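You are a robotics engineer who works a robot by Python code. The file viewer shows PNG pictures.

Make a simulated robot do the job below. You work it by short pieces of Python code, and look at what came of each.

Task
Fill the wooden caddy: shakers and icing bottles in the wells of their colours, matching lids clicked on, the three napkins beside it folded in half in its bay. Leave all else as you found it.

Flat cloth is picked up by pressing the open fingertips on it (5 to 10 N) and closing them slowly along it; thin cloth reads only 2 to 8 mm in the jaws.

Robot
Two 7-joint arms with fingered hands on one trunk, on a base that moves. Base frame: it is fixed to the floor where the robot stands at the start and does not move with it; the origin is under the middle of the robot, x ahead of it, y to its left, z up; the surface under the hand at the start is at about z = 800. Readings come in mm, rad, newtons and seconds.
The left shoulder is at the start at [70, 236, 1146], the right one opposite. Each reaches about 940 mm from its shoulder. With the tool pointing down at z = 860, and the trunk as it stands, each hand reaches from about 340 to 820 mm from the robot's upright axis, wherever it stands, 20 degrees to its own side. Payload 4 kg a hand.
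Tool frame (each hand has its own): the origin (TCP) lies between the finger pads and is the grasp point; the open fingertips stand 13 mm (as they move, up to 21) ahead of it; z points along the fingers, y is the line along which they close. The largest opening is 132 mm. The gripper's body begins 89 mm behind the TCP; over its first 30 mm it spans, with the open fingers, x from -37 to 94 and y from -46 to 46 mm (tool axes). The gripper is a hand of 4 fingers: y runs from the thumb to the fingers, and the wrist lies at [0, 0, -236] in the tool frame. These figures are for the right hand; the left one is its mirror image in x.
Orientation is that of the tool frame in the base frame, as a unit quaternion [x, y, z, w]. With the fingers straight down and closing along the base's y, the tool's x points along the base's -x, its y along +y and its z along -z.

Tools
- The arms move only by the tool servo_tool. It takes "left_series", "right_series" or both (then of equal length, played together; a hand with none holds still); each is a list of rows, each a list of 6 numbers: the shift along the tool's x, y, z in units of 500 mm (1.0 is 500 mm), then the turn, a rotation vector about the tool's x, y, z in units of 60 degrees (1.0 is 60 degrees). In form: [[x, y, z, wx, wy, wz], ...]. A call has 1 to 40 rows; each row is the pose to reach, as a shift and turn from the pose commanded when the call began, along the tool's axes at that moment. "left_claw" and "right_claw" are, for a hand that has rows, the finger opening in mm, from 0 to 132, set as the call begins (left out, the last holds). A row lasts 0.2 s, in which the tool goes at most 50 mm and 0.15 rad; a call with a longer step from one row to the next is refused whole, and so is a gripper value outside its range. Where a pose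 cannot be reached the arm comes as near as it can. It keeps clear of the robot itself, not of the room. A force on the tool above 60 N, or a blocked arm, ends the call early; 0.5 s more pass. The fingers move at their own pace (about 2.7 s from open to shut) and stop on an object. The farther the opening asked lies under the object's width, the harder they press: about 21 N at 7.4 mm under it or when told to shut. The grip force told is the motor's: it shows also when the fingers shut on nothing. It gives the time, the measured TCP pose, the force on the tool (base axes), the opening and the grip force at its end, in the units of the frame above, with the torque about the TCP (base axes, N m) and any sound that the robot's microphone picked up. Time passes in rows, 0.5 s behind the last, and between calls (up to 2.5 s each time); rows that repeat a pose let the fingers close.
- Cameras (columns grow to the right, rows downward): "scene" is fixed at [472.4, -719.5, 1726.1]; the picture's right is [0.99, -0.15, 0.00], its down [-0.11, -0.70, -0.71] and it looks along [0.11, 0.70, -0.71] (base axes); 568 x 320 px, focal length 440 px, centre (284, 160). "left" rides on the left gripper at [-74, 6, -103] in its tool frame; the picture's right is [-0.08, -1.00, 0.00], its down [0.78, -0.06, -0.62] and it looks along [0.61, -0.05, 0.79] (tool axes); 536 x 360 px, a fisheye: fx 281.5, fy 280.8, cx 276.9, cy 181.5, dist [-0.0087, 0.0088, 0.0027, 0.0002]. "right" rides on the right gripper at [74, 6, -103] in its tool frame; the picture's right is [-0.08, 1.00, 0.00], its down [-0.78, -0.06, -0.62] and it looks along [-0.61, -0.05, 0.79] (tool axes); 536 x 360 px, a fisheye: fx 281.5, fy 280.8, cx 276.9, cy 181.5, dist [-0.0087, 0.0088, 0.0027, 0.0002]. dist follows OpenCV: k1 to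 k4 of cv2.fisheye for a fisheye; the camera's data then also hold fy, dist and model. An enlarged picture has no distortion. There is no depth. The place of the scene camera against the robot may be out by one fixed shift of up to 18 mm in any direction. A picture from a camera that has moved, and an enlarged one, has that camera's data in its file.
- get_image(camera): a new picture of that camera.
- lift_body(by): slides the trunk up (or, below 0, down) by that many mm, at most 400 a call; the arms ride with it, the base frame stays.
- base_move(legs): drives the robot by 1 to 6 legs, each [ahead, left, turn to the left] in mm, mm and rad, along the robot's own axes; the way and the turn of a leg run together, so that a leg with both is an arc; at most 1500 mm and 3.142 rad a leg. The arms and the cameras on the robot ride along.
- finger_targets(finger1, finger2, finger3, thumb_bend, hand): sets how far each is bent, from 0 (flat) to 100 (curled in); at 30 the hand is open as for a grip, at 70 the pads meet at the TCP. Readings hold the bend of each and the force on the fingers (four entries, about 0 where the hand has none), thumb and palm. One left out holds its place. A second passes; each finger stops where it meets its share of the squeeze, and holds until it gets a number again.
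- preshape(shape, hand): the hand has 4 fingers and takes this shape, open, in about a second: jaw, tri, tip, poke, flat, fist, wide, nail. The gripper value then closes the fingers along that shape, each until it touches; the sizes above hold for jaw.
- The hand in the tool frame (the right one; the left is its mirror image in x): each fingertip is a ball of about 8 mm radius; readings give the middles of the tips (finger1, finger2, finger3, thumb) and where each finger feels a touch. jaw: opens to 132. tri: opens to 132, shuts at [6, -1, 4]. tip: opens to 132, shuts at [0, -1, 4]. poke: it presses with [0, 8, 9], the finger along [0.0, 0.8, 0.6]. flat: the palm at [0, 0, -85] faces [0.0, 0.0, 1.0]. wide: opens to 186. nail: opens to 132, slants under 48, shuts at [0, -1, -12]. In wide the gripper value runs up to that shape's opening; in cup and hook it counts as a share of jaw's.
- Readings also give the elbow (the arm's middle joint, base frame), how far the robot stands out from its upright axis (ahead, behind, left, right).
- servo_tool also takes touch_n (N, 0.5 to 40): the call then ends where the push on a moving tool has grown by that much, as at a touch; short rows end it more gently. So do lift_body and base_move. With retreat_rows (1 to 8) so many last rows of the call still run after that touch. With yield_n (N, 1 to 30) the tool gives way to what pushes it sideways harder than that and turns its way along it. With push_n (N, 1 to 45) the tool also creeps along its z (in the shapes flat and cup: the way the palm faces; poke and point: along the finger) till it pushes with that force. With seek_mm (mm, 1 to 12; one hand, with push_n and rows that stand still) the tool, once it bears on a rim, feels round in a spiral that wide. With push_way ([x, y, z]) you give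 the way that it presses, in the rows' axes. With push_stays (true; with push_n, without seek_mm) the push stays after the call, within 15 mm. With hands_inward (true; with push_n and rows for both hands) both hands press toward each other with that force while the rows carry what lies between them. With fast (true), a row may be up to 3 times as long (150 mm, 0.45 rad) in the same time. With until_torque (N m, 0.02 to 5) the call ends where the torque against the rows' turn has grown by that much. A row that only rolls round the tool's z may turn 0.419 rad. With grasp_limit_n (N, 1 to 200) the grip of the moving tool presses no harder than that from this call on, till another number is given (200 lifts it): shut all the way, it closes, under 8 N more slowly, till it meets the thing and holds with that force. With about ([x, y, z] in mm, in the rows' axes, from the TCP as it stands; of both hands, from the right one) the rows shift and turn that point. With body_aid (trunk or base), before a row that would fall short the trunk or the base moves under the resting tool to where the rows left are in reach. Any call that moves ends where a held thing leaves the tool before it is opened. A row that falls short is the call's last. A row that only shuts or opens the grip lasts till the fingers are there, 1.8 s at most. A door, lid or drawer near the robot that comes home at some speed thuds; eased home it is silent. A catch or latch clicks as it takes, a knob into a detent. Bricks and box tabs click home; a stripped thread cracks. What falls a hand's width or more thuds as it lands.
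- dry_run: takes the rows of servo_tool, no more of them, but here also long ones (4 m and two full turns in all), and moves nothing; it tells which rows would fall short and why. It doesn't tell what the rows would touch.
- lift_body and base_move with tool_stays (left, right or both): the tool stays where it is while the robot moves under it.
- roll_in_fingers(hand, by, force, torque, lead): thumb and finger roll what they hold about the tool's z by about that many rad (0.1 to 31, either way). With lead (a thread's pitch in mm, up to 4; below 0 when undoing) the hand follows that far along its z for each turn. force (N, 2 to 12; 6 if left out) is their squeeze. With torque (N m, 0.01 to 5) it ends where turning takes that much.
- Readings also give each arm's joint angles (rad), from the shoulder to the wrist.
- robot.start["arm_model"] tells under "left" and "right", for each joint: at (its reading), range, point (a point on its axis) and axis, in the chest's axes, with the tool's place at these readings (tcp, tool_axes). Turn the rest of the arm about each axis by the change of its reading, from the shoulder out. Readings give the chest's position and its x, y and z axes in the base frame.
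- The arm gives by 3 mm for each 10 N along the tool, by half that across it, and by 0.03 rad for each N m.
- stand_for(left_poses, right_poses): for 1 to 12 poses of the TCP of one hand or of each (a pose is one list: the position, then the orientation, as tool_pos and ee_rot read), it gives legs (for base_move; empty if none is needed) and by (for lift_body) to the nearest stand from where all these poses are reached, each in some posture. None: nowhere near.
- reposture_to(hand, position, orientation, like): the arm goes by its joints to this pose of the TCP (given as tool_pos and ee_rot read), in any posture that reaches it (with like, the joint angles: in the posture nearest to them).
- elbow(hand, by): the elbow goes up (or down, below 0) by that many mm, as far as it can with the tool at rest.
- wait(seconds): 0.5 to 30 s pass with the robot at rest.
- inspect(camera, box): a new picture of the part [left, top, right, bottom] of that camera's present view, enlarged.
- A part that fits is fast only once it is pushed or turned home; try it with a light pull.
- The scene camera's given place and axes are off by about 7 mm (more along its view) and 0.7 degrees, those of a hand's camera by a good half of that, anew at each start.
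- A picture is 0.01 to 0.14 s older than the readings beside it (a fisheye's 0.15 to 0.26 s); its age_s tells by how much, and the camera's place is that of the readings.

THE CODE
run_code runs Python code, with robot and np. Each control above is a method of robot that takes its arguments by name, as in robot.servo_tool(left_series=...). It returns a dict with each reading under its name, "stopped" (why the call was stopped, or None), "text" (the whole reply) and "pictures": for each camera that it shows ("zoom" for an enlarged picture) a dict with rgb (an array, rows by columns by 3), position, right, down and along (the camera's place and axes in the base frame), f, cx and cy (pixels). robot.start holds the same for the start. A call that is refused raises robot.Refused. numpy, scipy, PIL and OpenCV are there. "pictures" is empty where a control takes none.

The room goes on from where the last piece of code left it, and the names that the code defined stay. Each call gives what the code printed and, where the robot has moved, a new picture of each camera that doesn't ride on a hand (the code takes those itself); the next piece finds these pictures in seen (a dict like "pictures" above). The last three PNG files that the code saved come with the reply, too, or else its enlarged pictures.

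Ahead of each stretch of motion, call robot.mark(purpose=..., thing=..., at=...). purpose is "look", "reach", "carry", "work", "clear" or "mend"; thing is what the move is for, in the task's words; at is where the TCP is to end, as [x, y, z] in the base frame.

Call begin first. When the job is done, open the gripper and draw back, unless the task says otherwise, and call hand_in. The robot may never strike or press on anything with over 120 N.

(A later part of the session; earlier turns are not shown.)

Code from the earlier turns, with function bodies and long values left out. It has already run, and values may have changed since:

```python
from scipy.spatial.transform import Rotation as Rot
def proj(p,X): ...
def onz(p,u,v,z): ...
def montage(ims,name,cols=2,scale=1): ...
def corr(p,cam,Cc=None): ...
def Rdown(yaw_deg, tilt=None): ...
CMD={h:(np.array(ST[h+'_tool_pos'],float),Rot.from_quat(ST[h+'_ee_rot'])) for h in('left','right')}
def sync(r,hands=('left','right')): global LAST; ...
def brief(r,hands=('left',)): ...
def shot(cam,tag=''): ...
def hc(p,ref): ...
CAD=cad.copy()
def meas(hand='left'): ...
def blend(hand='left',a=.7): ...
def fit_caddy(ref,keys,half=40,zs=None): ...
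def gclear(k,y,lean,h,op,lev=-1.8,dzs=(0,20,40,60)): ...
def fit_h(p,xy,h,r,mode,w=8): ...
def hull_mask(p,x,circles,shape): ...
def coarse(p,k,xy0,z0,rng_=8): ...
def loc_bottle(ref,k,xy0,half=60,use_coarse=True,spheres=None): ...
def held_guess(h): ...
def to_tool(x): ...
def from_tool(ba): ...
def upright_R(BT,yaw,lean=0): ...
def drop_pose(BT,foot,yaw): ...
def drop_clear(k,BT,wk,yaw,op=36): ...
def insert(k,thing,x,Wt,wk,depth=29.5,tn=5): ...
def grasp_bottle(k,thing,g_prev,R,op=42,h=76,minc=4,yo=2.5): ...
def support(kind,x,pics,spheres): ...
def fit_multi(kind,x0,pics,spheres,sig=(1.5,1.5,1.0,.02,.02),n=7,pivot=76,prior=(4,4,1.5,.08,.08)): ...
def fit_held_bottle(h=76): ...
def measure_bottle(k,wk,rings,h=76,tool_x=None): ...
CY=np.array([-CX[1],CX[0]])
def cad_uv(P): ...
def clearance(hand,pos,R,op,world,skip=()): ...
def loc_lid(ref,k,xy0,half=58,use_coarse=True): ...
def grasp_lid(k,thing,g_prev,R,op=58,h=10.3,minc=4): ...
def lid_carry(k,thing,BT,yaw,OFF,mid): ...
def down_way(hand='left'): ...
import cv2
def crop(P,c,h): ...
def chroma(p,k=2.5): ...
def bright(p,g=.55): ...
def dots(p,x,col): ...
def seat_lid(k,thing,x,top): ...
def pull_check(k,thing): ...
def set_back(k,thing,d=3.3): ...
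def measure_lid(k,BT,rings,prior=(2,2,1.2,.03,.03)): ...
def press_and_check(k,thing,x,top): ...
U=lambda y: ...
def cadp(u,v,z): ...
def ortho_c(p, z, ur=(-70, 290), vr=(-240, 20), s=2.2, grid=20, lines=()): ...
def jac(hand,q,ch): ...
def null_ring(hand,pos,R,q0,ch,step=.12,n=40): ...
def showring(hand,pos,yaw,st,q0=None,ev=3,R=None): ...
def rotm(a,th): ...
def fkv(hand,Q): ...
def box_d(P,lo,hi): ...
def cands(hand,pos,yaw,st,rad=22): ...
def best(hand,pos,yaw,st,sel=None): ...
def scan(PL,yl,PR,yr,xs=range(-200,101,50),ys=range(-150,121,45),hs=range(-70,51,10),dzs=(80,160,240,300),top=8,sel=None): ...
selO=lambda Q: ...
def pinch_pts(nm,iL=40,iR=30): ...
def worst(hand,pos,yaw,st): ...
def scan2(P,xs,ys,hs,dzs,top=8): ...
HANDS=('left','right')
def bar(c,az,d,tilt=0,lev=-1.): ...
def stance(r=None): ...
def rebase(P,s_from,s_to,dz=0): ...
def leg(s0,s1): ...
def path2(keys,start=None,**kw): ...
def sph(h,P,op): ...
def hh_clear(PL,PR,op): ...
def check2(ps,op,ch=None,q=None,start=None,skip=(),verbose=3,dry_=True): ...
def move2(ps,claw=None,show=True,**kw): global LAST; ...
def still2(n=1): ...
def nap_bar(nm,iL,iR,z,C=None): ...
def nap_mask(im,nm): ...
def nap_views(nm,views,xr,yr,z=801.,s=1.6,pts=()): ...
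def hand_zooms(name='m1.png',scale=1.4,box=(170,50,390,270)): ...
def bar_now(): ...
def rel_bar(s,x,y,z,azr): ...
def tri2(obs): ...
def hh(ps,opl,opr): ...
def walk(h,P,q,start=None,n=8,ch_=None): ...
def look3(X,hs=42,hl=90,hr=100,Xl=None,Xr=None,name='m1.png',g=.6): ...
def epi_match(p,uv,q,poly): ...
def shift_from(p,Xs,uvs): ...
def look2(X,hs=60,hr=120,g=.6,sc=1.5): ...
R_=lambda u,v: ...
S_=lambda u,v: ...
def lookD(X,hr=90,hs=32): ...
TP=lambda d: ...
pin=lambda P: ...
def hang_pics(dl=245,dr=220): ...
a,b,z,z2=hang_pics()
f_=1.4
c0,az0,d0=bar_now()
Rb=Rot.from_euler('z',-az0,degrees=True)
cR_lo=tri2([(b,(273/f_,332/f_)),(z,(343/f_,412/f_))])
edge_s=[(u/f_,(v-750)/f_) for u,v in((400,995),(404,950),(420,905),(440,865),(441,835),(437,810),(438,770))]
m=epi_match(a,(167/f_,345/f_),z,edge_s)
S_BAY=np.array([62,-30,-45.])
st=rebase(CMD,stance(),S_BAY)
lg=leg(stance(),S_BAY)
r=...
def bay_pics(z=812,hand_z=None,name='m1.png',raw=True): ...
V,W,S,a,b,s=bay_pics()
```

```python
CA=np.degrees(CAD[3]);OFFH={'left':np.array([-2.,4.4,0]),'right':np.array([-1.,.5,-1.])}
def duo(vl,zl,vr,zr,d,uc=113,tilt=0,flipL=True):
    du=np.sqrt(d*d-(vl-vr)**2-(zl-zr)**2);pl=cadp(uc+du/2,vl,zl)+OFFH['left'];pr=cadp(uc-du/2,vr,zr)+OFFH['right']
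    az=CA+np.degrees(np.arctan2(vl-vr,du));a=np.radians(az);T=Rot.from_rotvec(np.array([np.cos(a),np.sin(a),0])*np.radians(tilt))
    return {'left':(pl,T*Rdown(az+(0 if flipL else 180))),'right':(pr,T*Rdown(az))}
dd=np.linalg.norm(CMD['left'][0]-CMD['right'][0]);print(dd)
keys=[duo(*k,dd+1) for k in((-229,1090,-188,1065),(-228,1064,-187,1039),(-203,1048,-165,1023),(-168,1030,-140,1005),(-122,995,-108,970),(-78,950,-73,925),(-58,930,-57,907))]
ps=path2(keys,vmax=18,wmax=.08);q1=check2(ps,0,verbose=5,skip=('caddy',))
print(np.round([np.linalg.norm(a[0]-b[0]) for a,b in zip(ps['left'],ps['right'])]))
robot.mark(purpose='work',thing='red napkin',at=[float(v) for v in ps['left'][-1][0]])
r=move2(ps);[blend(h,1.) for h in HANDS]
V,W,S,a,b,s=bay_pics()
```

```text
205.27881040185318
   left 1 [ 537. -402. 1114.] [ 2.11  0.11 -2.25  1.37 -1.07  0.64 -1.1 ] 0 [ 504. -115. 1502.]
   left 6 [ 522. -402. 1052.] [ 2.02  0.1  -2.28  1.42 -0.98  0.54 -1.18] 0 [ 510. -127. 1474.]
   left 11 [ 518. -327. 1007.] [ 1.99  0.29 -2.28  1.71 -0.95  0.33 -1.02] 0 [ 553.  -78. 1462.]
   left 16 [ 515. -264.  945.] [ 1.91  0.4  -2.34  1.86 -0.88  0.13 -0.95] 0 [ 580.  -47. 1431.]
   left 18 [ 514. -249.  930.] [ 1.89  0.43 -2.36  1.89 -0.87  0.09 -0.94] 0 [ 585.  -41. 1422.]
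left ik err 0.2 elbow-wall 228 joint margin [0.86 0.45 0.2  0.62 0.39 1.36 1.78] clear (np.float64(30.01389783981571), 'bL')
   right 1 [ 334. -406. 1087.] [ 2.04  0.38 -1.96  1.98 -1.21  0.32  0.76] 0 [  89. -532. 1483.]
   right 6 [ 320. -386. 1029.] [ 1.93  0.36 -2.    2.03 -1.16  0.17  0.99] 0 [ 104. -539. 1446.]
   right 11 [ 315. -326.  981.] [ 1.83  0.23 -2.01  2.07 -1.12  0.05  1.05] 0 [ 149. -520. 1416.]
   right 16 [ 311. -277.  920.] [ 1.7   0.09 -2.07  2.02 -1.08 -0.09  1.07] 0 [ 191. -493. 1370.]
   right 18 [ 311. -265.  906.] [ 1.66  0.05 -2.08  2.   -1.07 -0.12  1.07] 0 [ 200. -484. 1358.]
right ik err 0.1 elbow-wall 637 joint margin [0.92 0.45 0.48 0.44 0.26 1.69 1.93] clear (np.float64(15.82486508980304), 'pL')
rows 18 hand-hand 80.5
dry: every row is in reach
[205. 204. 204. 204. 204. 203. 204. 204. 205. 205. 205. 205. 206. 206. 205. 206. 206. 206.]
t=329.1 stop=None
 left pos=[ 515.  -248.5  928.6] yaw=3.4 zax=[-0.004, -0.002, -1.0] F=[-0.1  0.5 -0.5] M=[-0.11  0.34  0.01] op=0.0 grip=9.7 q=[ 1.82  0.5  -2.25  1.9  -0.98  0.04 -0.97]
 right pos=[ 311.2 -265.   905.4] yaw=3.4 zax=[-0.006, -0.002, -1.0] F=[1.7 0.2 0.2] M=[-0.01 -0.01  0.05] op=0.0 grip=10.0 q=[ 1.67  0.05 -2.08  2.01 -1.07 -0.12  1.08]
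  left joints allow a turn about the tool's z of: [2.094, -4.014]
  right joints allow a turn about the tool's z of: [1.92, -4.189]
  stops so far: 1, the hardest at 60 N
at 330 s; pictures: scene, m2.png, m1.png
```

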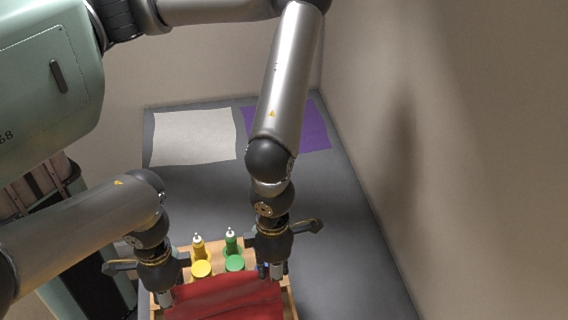

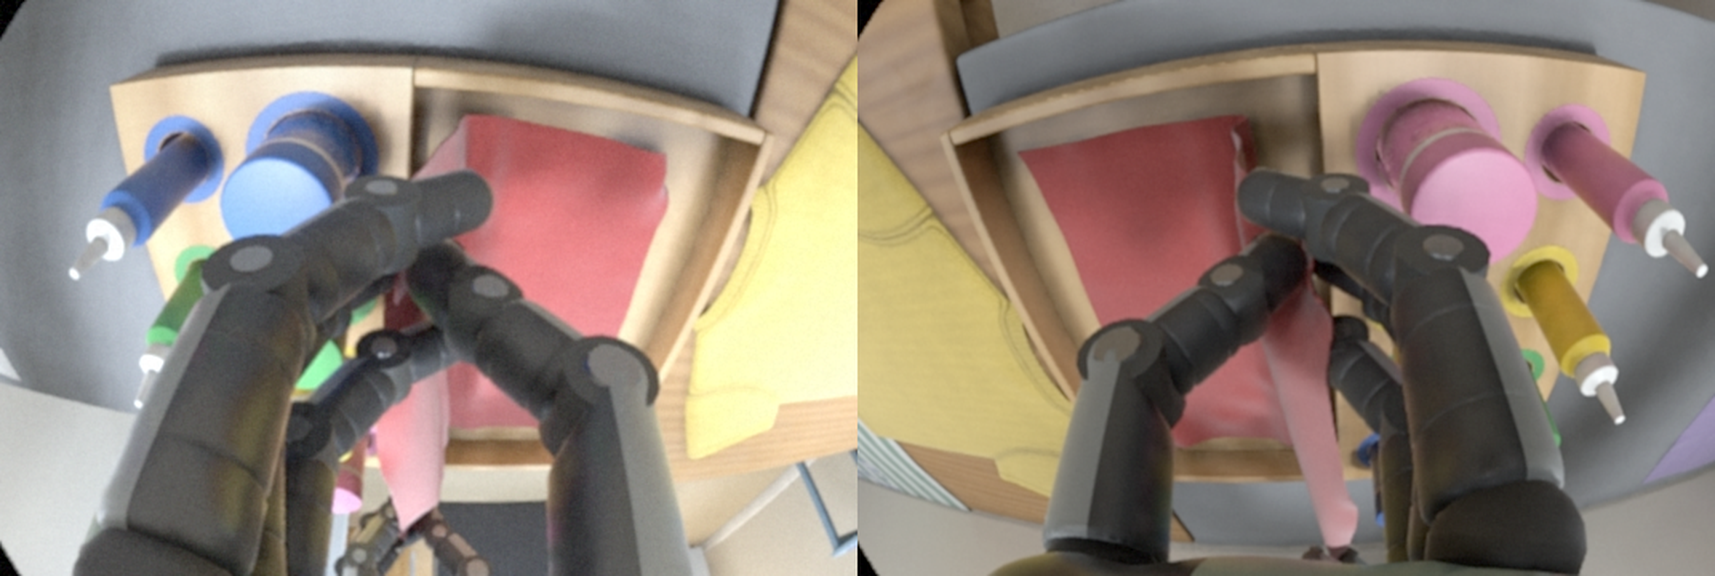

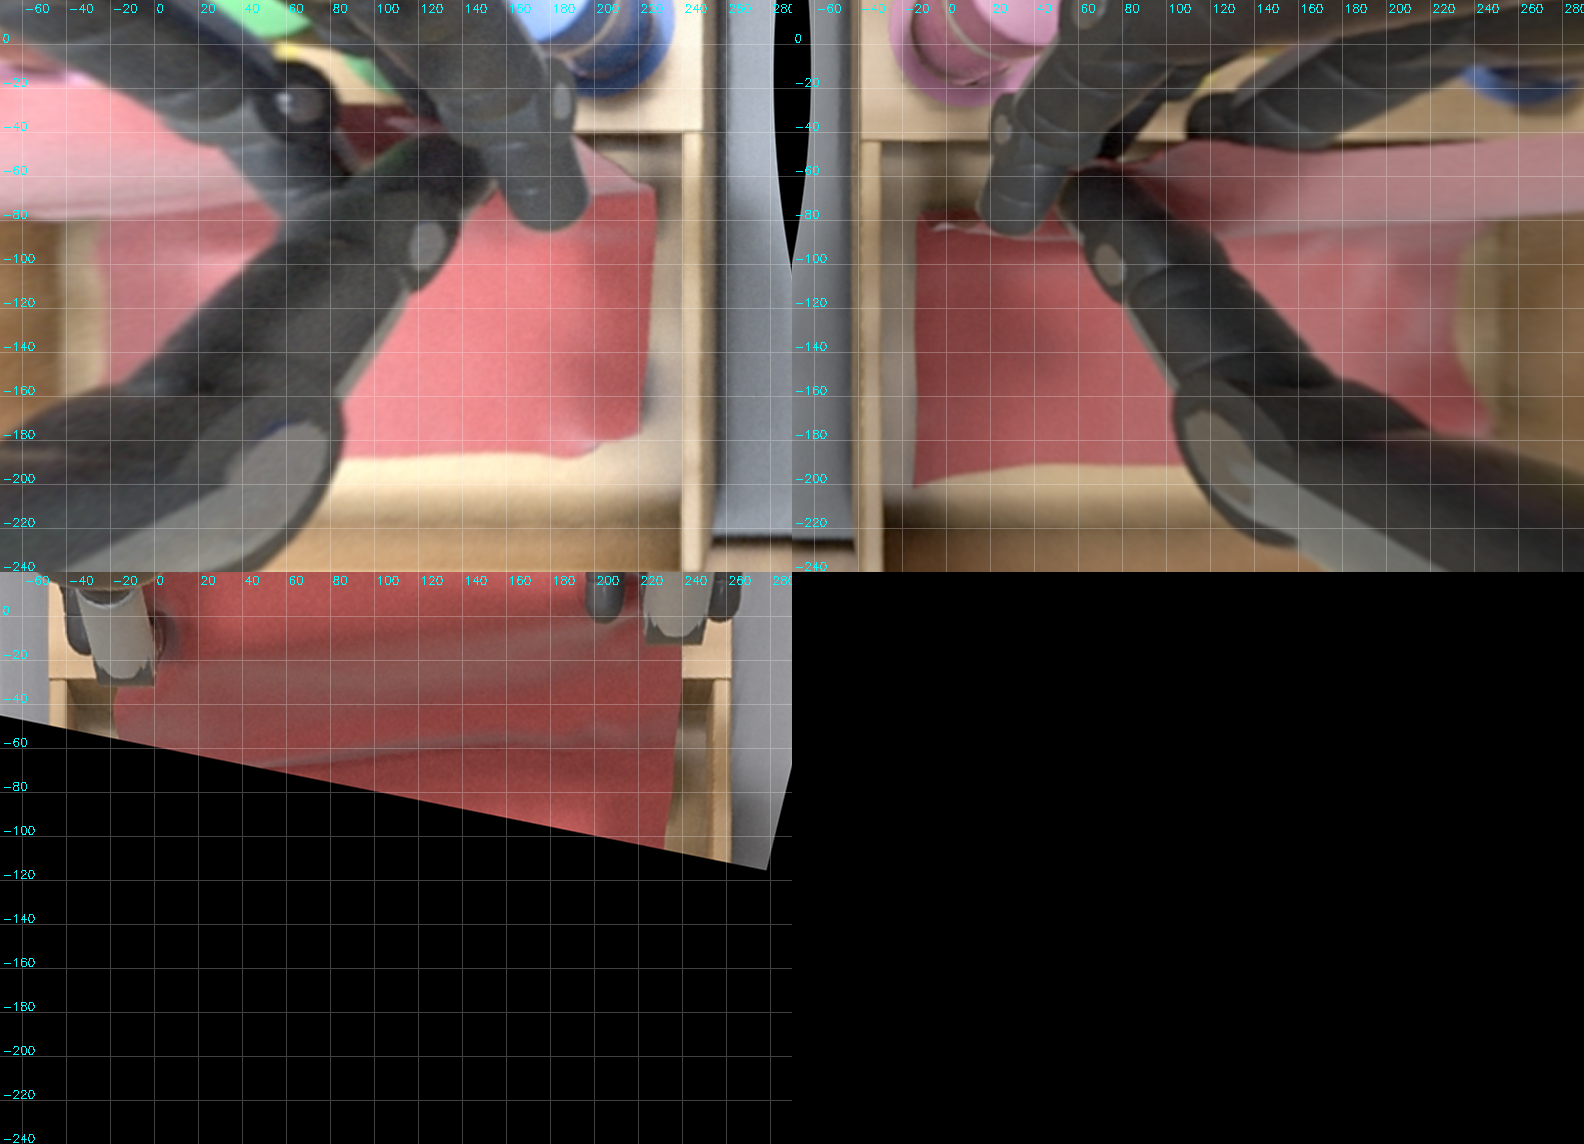

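```python
keys=[duo(*k[:4],206,uc=111,tilt=k[4]) for k in((-75,919,-76,898,3),(-115,893,-112,877,8),(-150,868,-148,859,12),(-172,851,-168,848,15))]
ps=path2(keys,vmax=16,wmax=.08);q1=check2(ps,0,verbose=4,skip=('caddy',))
def bay_clear(h,P,op):
    S_=sph(h,P,op);S_[:,:3]-=OFFH[h];u,v=cad_uv(S_[:,:3]);Q=np.column_stack([u,v,S_[:,2]])
    boxes=[((-42,-44,800),(258,102,841.7)),((-42,-226,800),(258,-218,841.7)),((-42,-226,800),(-34,-44,841.7)),((250,-226,800),(258,-44,841.7)),((-42,-226,800),(258,-44,812))]
    return round(min((box_d(Q,np.array(lo),np.array(hi))-S_[:,3]).min() for lo,hi in boxes),1)
print([(h,min(bay_clear(h,P,0) for P in ps[h]),bay_clear(h,ps[h][-1],26)) for h in HANDS])
robot.mark(purpose='work',thing='red napkin',at=[float(v) for v in ps['left'][-1][0]])
r=move2(ps);[blend(h,1.) for h in HANDS]
V,W,S,a,b,s=bay_pics(814)
```

```text
left 1 [ 514. -256.  925.] [ 1.8   0.45 -2.24  1.84 -0.99  0.07 -0.98] 0 [ 592.  -38. 1395.]
   left 5 [ 516. -309.  891.] [ 1.69  0.19 -2.26  1.46 -1.05  0.26 -1.06] 0 [ 550. -120. 1363.]
   left 9 [ 519. -358.  855.] [ 1.55 -0.1  -2.38  0.96 -1.1   0.51 -1.21] 0 [ 480. -188. 1311.]
   left 10 [ 520. -363.  851.] [ 1.53 -0.14 -2.41  0.89 -1.11  0.55 -1.24] 0 [ 469. -196. 1303.]
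left ik err 0.1 elbow-wall 220 joint margin [1.17 0.26 0.15 0.68 0.35 1.46 1.76] clear (np.float64(29.413861105311067), 'bL')
   right 1 [ 310. -272.  903.] [ 1.66  0.08 -2.09  2.   -1.05 -0.11  1.03] 0 [ 194. -491. 1356.]
   right 5 [ 312. -322.  875.] [ 1.61  0.27 -2.16  1.9  -0.91 -0.03  0.76] 0 [ 144. -533. 1338.]
   right 9 [ 315. -371.  850.] [ 1.57  0.36 -2.2   1.74 -0.82  0.11  0.53] 0 [ 114. -552. 1323.]
   right 10 [ 315. -376.  847.] [ 1.57  0.37 -2.21  1.72 -0.81  0.14  0.51] 0 [ 112. -553. 1321.]
right ik err 0.2 elbow-wall 643 joint margin [1.31 0.48 0.36 0.51 0.42 1.87 1.98] clear (np.float64(16.619474511651823), 'pL')
rows 10 hand-hand 82.1
dry: every row is in reach
[('left', np.float64(6.2), np.float64(7.8)), ('right', np.float64(11.3), np.float64(11.5))]
t=335.2 stop=None
 left pos=[ 519.4 -365.4  850.8] yaw=2.5 zax=[-0.008, 0.264, -0.965] F=[ 0.4  0.5 -0.4] M=[-0.08  0.4   0.12] op=0.0 grip=9.7 q=[ 1.52 -0.13 -2.36  0.89 -1.16  0.5  -1.27]
 right pos=[ 314.6 -376.2  846.3] yaw=2.2 zax=[-0.005, 0.262, -0.965] F=[1.2 0.6 0.3] M=[-0.09 -0.06  0.02] op=0.0 grip=9.9 q=[ 1.57  0.38 -2.2   1.74 -0.81  0.12  0.52]
  left joints allow a turn about the tool's z of: [1.92, -4.538]
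  right joints allow a turn about the tool's z of: [2.618, -3.665]
  stops so far: 1, the hardest at 60 N
at 336 s; pictures: scene, m2.png, m1.png
```

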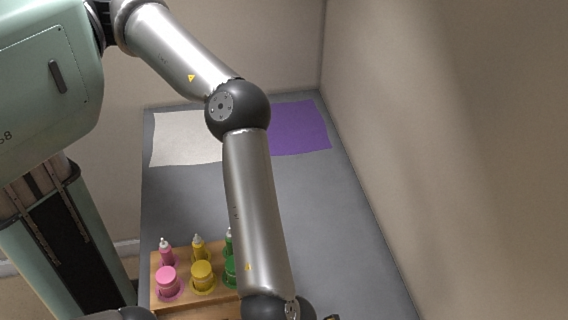

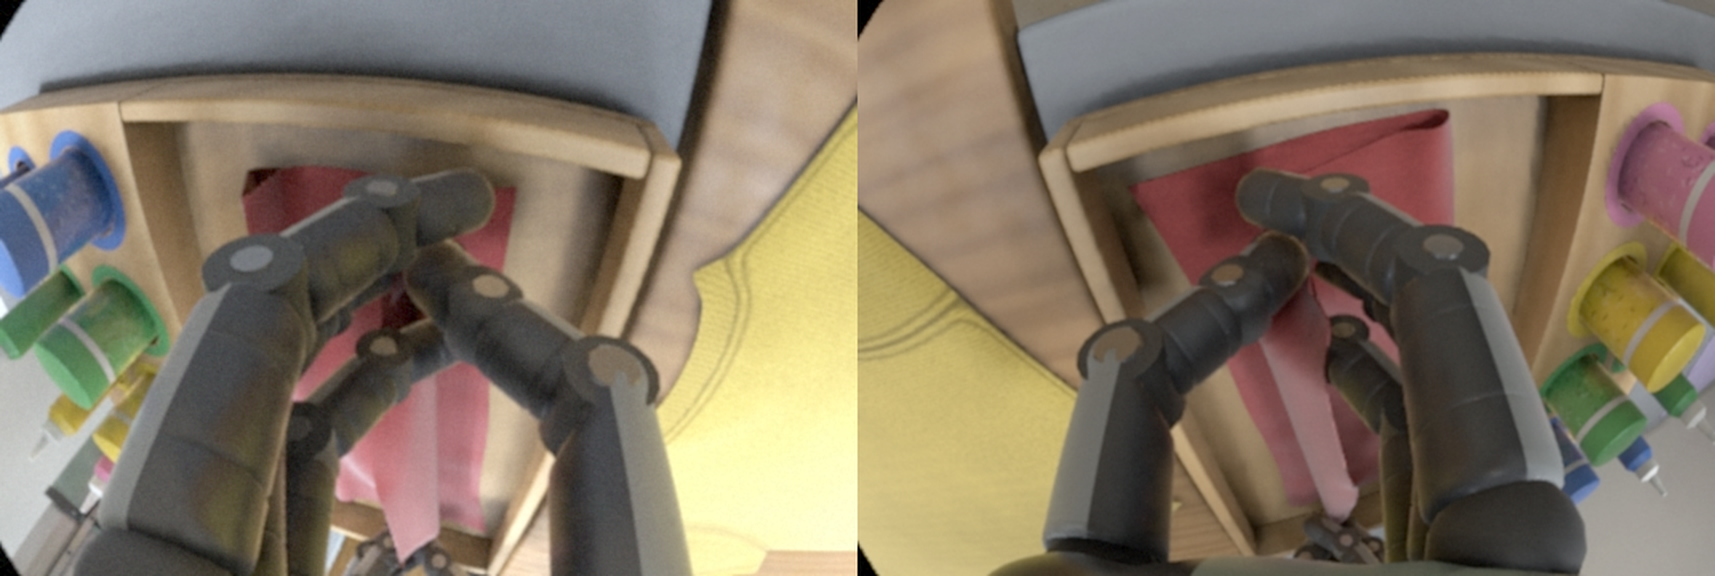

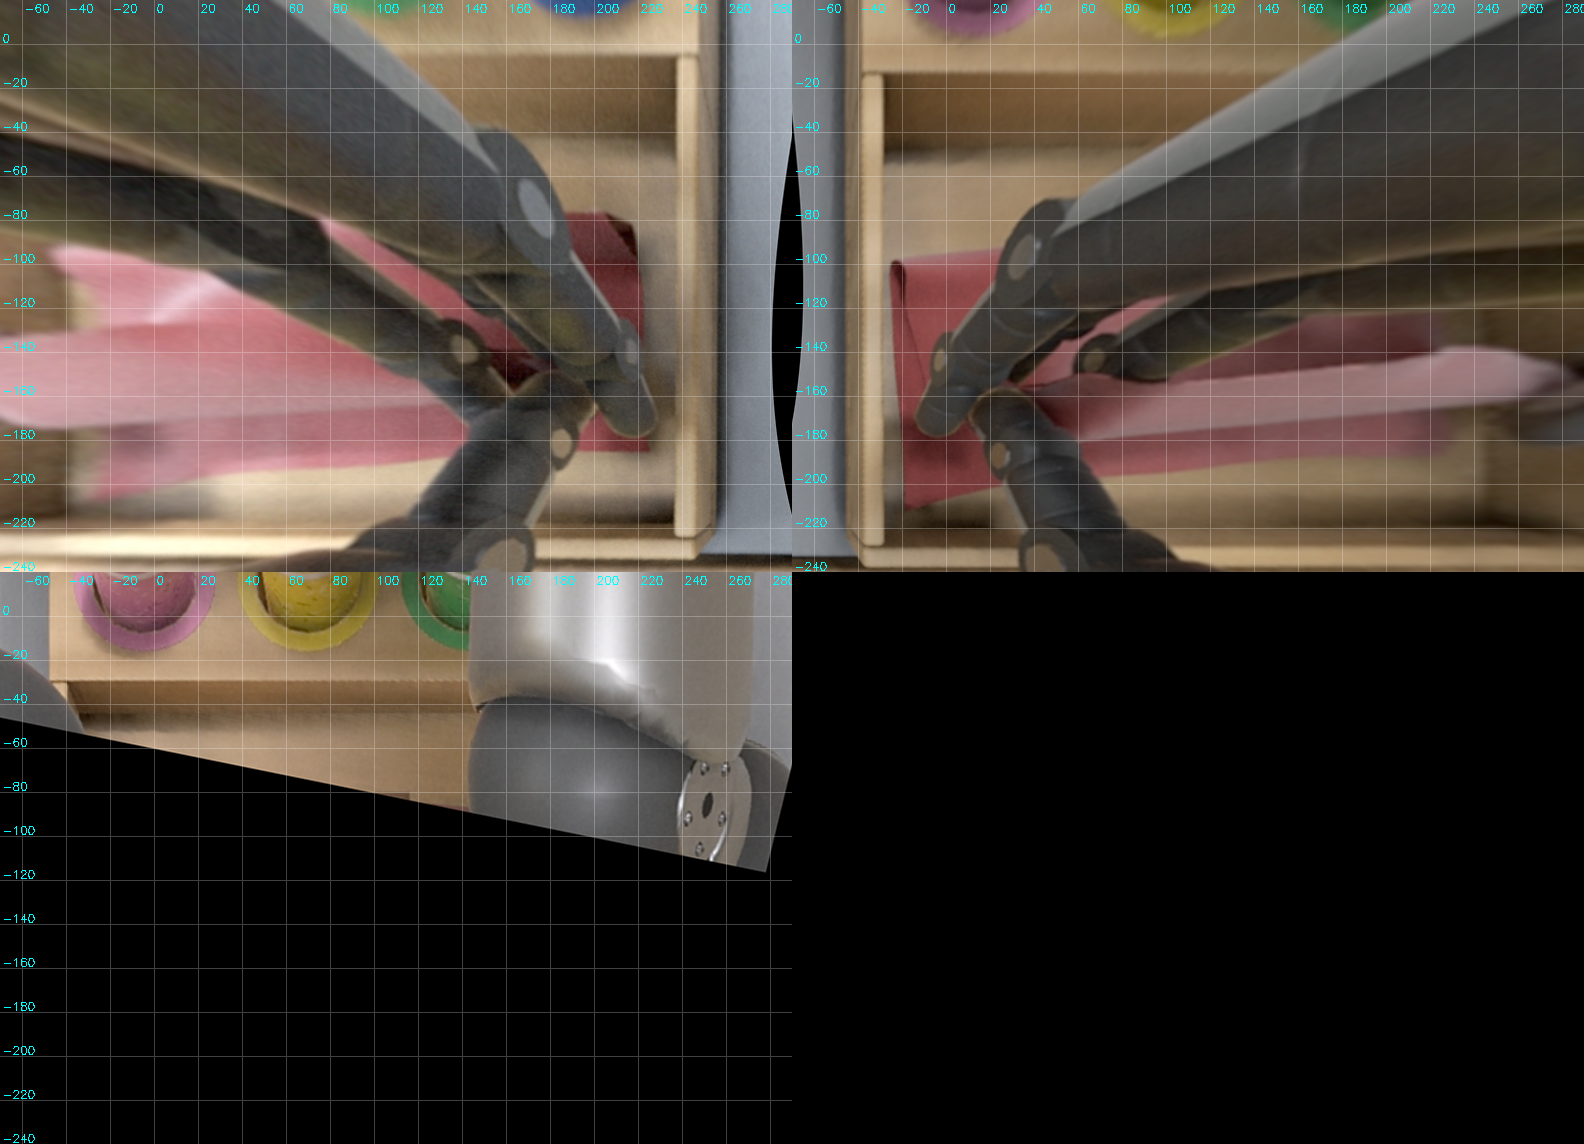

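```python
up=[(-150,872,-148,865,12),(-100,910,-110,893,5),(-55,922,-77,904,0)]
dn=[(-74,916,-95,899,0),(-110,883,-124,872,3),(-136,858,-146,851,7),(-171,837,-174,835,10)]
K1=[duo(*k[:4],205,uc=109,tilt=k[4]) for k in up];K2=[duo(*k[:4],205,uc=108,tilt=k[4]) for k in dn]
p1=path2(K1,vmax=20,wmax=.08);p2=path2(K2,start=K1[-1],vmax=16,wmax=.08);ps={h:p1[h]+[p1[h][-1]]+p2[h] for h in HANDS}
check2(ps,0,verbose=0,skip=('caddy',));print([(h,min(bay_clear(h,P,0) for P in ps[h]),bay_clear(h,ps[h][-1],20)) for h in HANDS])
print(fit_caddy(V,['bW','gW']),fit_caddy(W,['pW','yW']))
```

```text
left ik err 0.3 elbow-wall 210 joint margin [1.22 0.32 0.24 0.63 0.31 1.54 1.76] clear (np.float64(22.23822007347932), 'bL')
right ik err 0.2 elbow-wall 647 joint margin [1.29 0.49 0.33 0.51 0.43 1.89 2.09] clear (np.float64(26.258967117458063), 'pL')
rows 21 hand-hand 81.6
dry: every row is in reach
[('left', np.float64(8.2), np.float64(5.7)), ('right', np.float64(6.5), np.float64(2.6))]
(array([-3.69,  0.47,  0.04, -0.  ]), [('bW', np.float64(0.71)), ('gW', np.float64(0.7))], np.float64(0.1712832936021199)) (array([-1.98, -1.11, -1.61, -0.  ]), [('pW', np.float64(0.68)), ('yW', np.float64(0.62))], np.float64(0.14481334070662266))
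at 336 s; pictures: scene, 959_zoom.png, 960_zoom.png, 961_zoom.png
```

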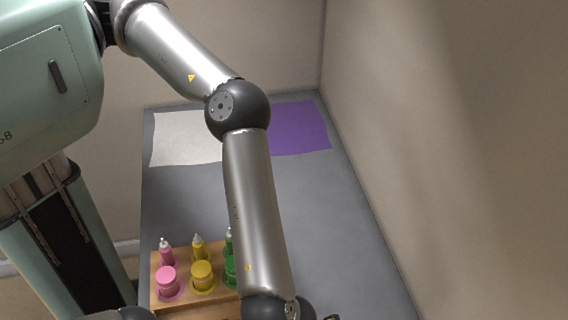

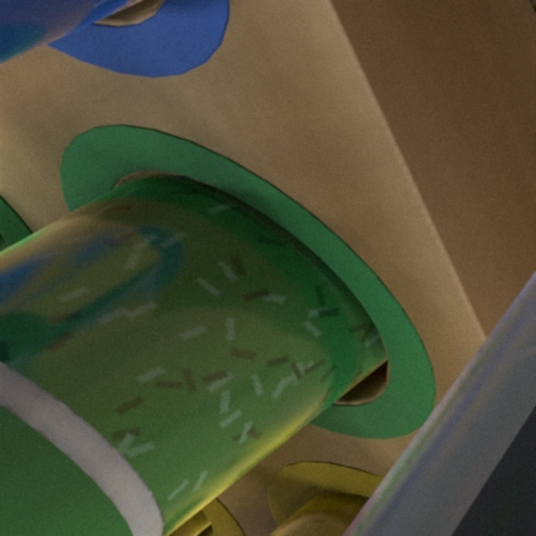

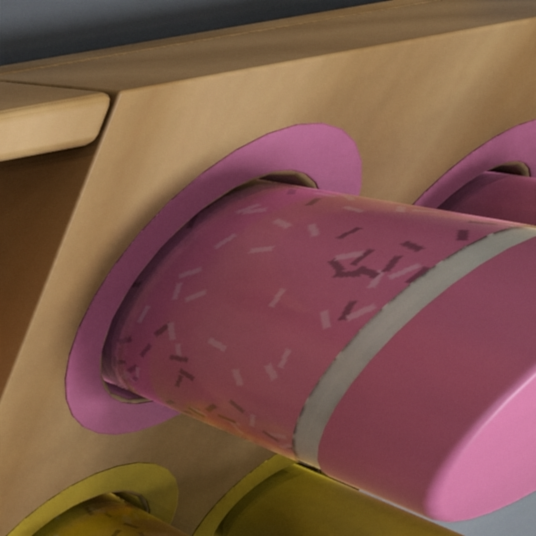

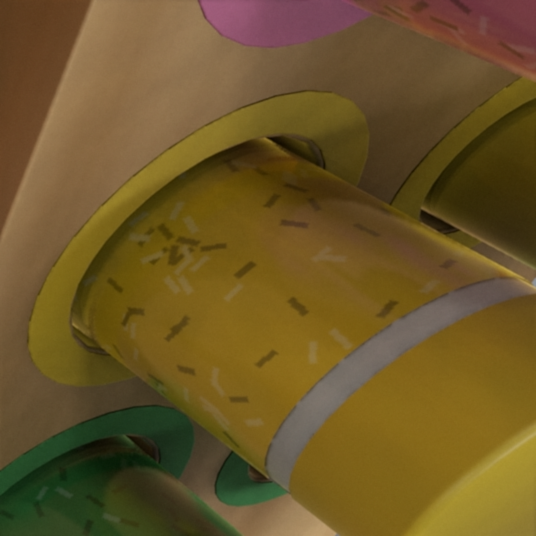

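```python
OFFH={'left':np.array([-3.5,1.,0]),'right':np.array([-2.,-1.,-1.4])}
K1=[duo(*k[:4],205,uc=110,tilt=k[4]) for k in up];p1=path2(K1,vmax=20,wmax=.08)
robot.mark(purpose='mend',thing='red napkin',at=[float(v) for v in p1['left'][-1][0]])
r=move2(p1);[blend(h,1.) for h in HANDS]
def bay_pics(z=813,name='m1.png',s=2.4,scene=False):
    V=shot('left');W=shot('right');ps_=[hc(V,V),hc(W,W)]
    for p,h in zip(ps_,HANDS): p['position']=p['position']-OFFH[h]
    montage([ortho_c(bright(p,.7),z,s=s) for p in ps_]+[cv2.resize(bright(p,.7)['rgb'],(int(360*s),int(360*s*360/536))) for p in ps_],name,cols=2)
    return V,W
V,W=bay_pics()
```

```text
t=338.4 stop=None
 left pos=[ 508.8 -249.8  922. ] yaw=9.4 zax=[-0.002, -0.002, -1.0] F=[-0.2  0.4 -0.6] M=[-0.1   0.23  0.01] op=0.0 grip=10.0 q=[ 1.74  0.52 -2.15  1.89 -1.05 -0.01 -0.89]
 right pos=[ 308.2 -286.7  902. ] yaw=10.0 zax=[-0.002, -0.004, -1.0] F=[1.  0.3 0.5] M=[-0.02 -0.03  0.04] op=0.0 grip=10.3 q=[ 1.68  0.09 -2.12  2.02 -1.04 -0.13  0.92]
  left joints allow a turn about the tool's z of: [2.269, -4.014]
  right joints allow a turn about the tool's z of: [2.094, -4.014]
  stops so far: 1, the hardest at 60 N
at 339 s; pictures: scene, m1.png
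```

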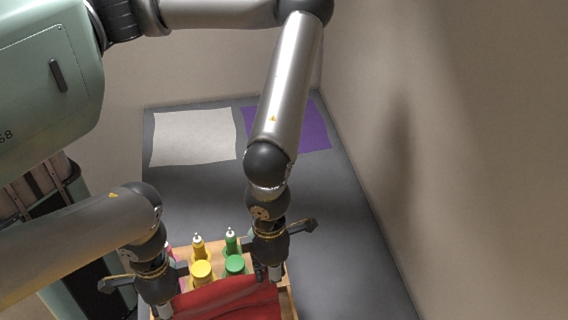

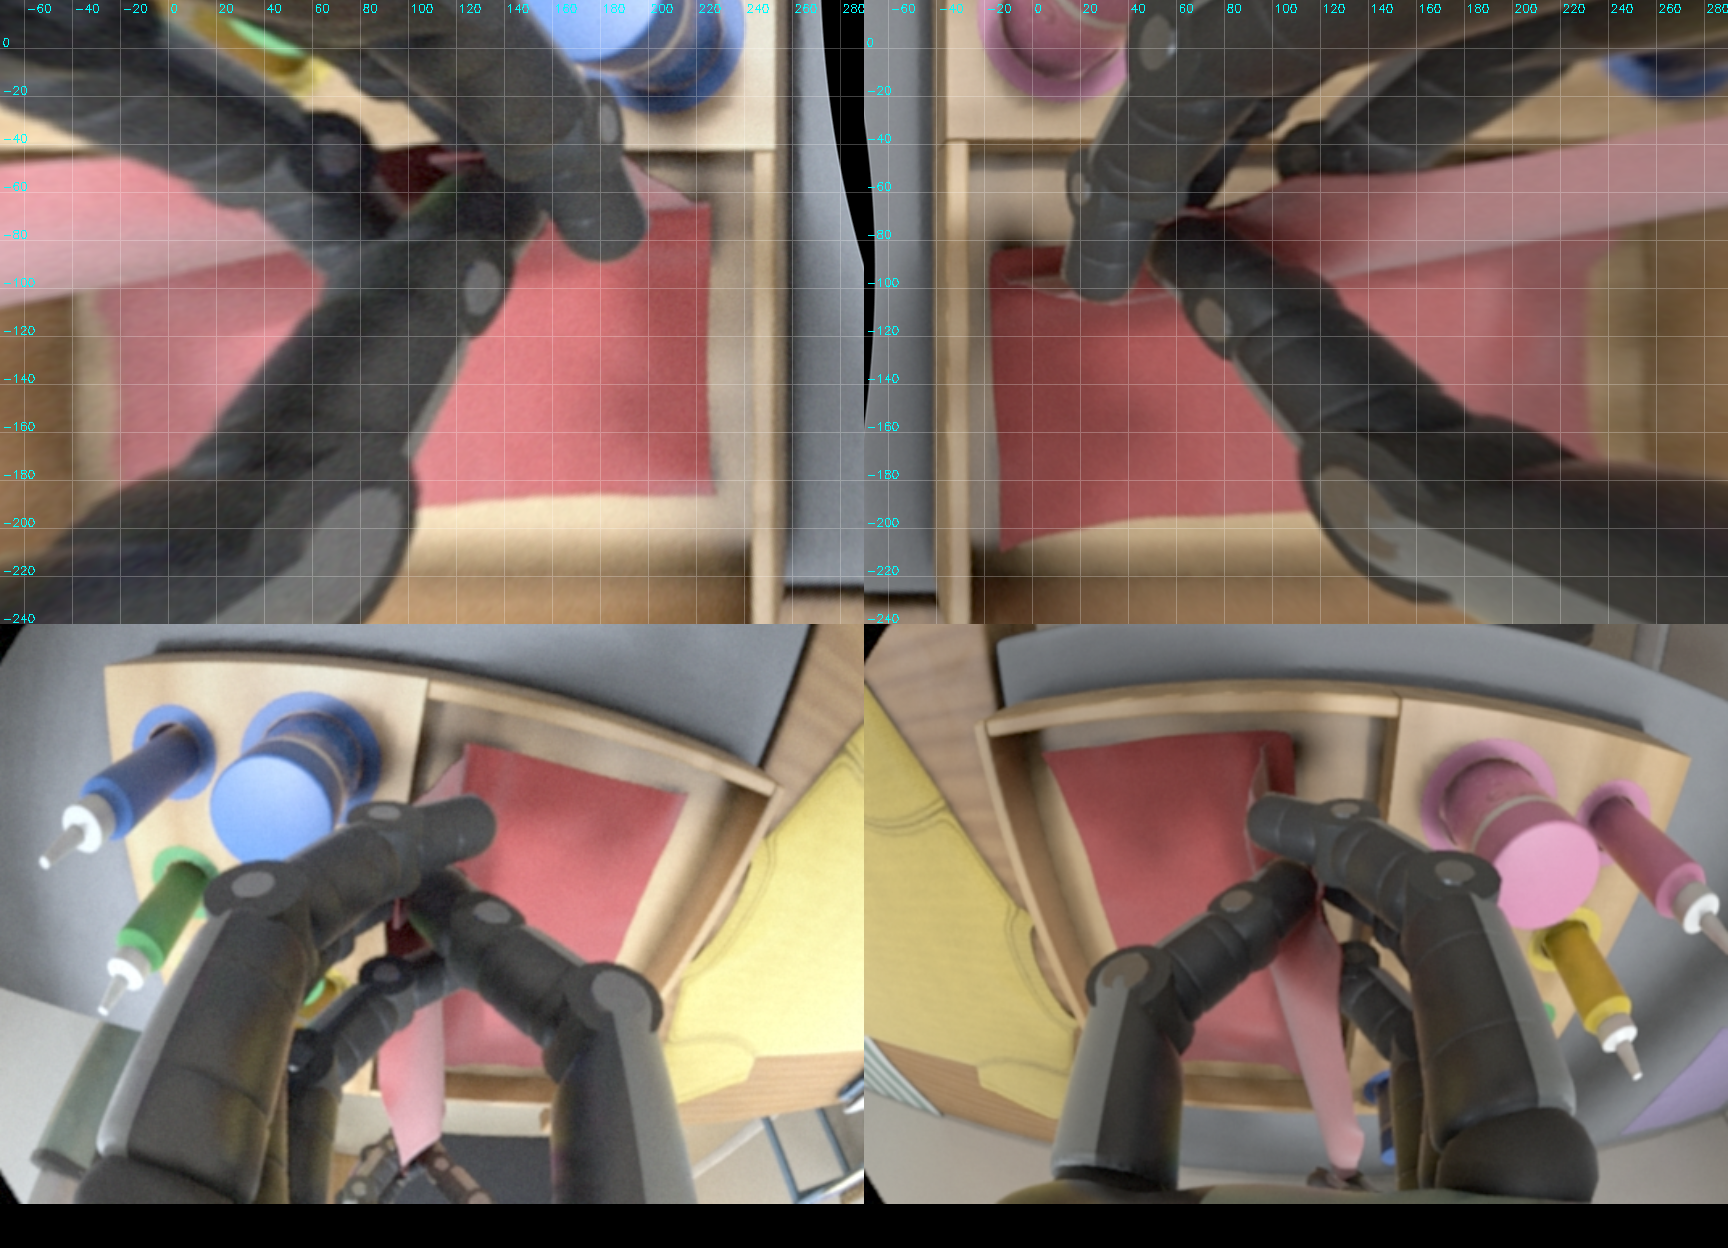

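```python
dn=[(-67,912,-89,894,0),(-101,880,-118,867,3),(-131,855,-143,849,6),(-167,837,-173,836,9)]
K2=[duo(*k[:4],205,uc=108,tilt=k[4]) for k in dn];p2=path2(K2,vmax=15,wmax=.08)
print([(h,min(bay_clear(h,P,0) for P in p2[h]),bay_clear(h,p2[h][-1],20)) for h in HANDS])
robot.mark(purpose='work',thing='red napkin',at=[float(v) for v in p2['left'][-1][0]])
r=move2(p2);[blend(h,1.) for h in HANDS]
V,W=bay_pics(814)
```

```text
[('left', np.float64(8.5), np.float64(8.7)), ('right', np.float64(7.5), np.float64(4.7))]
t=341.6 stop=None
 left pos=[ 514.3 -362.6  837.8] yaw=5.4 zax=[-0.011, 0.155, -0.988] F=[ 0.6  0.5 -0.2] M=[-0.1   0.37  0.06] op=0.0 grip=10.0 q=[ 1.52  0.02 -2.23  1.09 -1.09  0.3  -1.15]
 right pos=[ 310.9 -383.4  834.2] yaw=4.9 zax=[-0.015, 0.155, -0.988] F=[1.  0.5 0.1] M=[-0.05 -0.05  0.04] op=0.0 grip=10.1 q=[ 1.54  0.35 -2.18  1.75 -0.89 -0.    0.5 ]
  left joints allow a turn about the tool's z of: [2.094, -4.363]
  right joints allow a turn about the tool's z of: [2.793, -3.665]
  stops so far: 1, the hardest at 60 N
at 342 s; pictures: scene, m1.png
```

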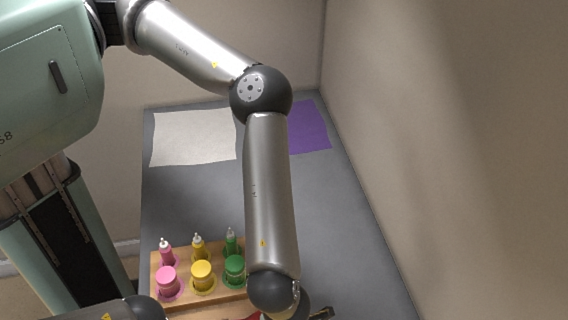

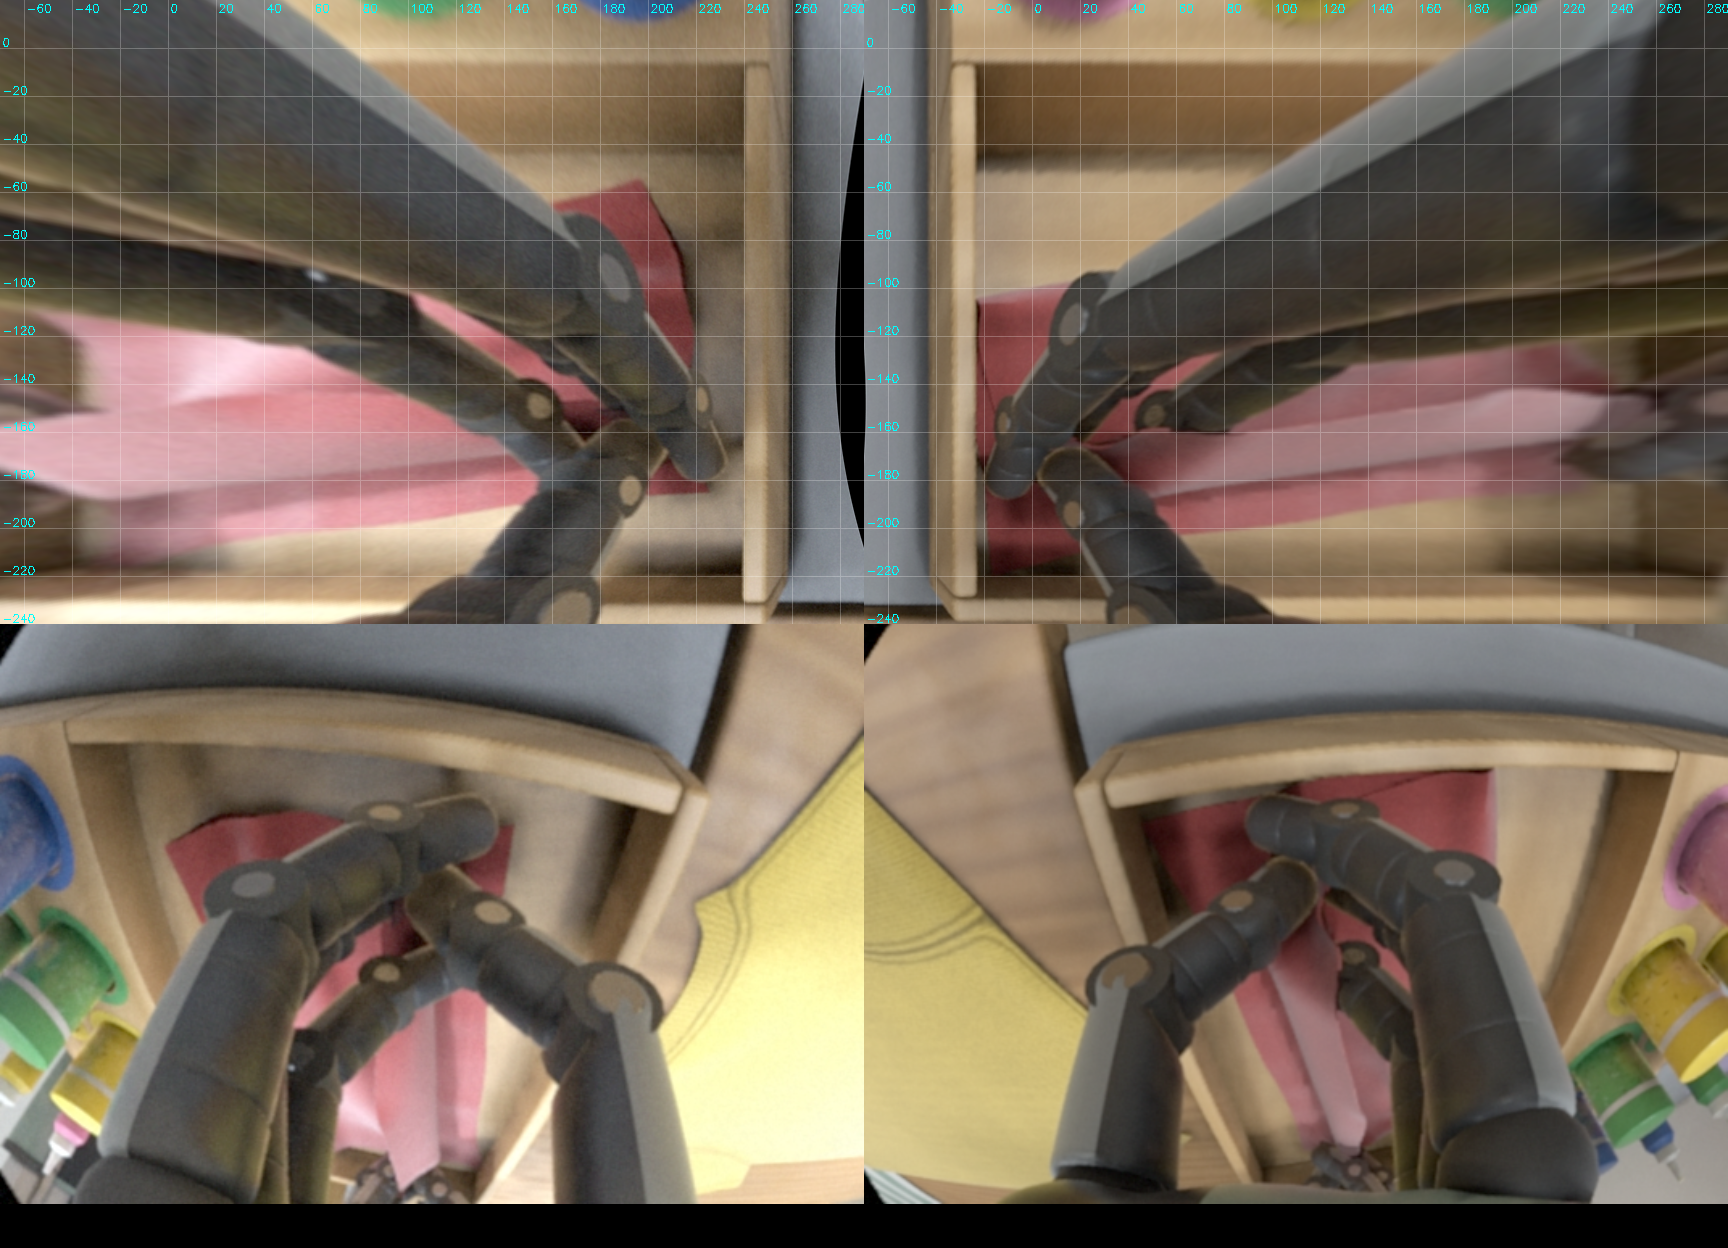

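```python
robot.mark(purpose='clear',thing='red napkin',at=[float(v) for v in CMD['left'][0]+[0,-20,80]])
r=move2(still2(1),claw=22,show=False);[blend(h,1.) for h in HANDS]
ev=np.array([*CY,0]);ps={h:[(CMD[h][0]+ev*dv+[0,0,dz],CMD[h][1]) for dv,dz in((-3,5),(-10,15),(-17,30),(-20,52),(-20,74),(-20,84))] for h in HANDS}
print([(h,min(bay_clear(h,P,22) for P in ps[h])) for h in HANDS])
r=move2(ps);[blend(h,1.) for h in HANDS]
V,W=bay_pics(815)
```

```text
[('left', np.float64(8.8)), ('right', np.float64(4.3))]
t=345.5 stop=None
 left pos=[ 516.6 -382.   921.3] yaw=5.4 zax=[-0.009, 0.155, -0.988] F=[ 2.2  0.5 -0.6] M=[-0.05  0.36  0.06] op=22.8 grip=0.0 q=[ 1.66  0.03 -2.17  1.15 -1.2   0.37 -1.15]
 right pos=[ 312.4 -403.2  918.4] yaw=4.9 zax=[-0.015, 0.155, -0.988] F=[-0.6  0.4  0.2] M=[-0.09 -0.06  0.01] op=22.4 grip=0.1 q=[ 1.71  0.43 -2.12  1.87 -0.99  0.11  0.55]
  left joints allow a turn about the tool's z of: [2.094, -4.189]
  right joints allow a turn about the tool's z of: [2.618, -3.665]
  stops so far: 1, the hardest at 60 N
at 346 s; pictures: scene, m1.png
```

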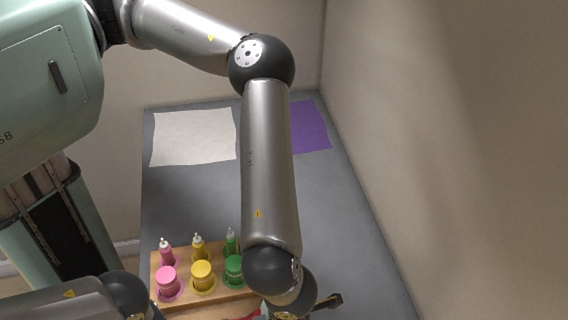

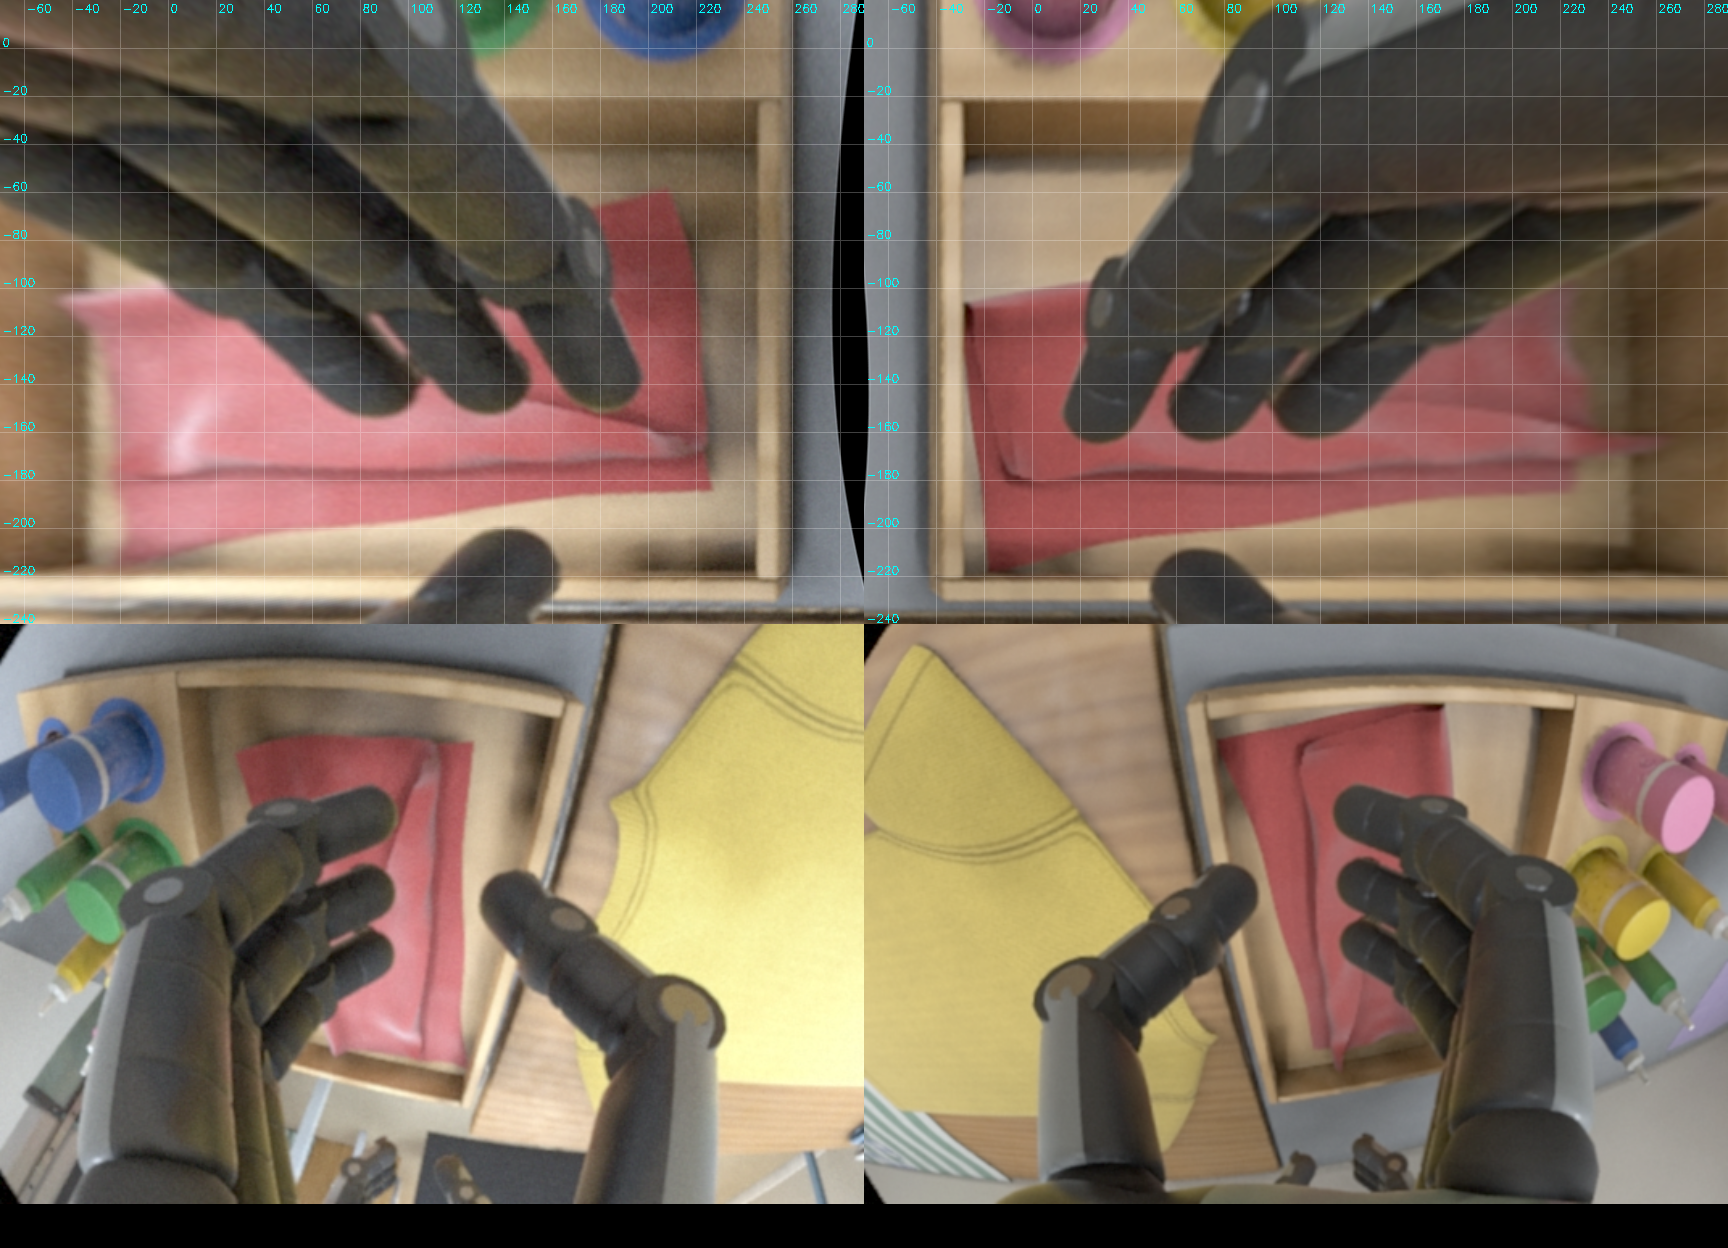

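```python
bay_pics(816)
```

```text
at 346 s; pictures: m1.png
```

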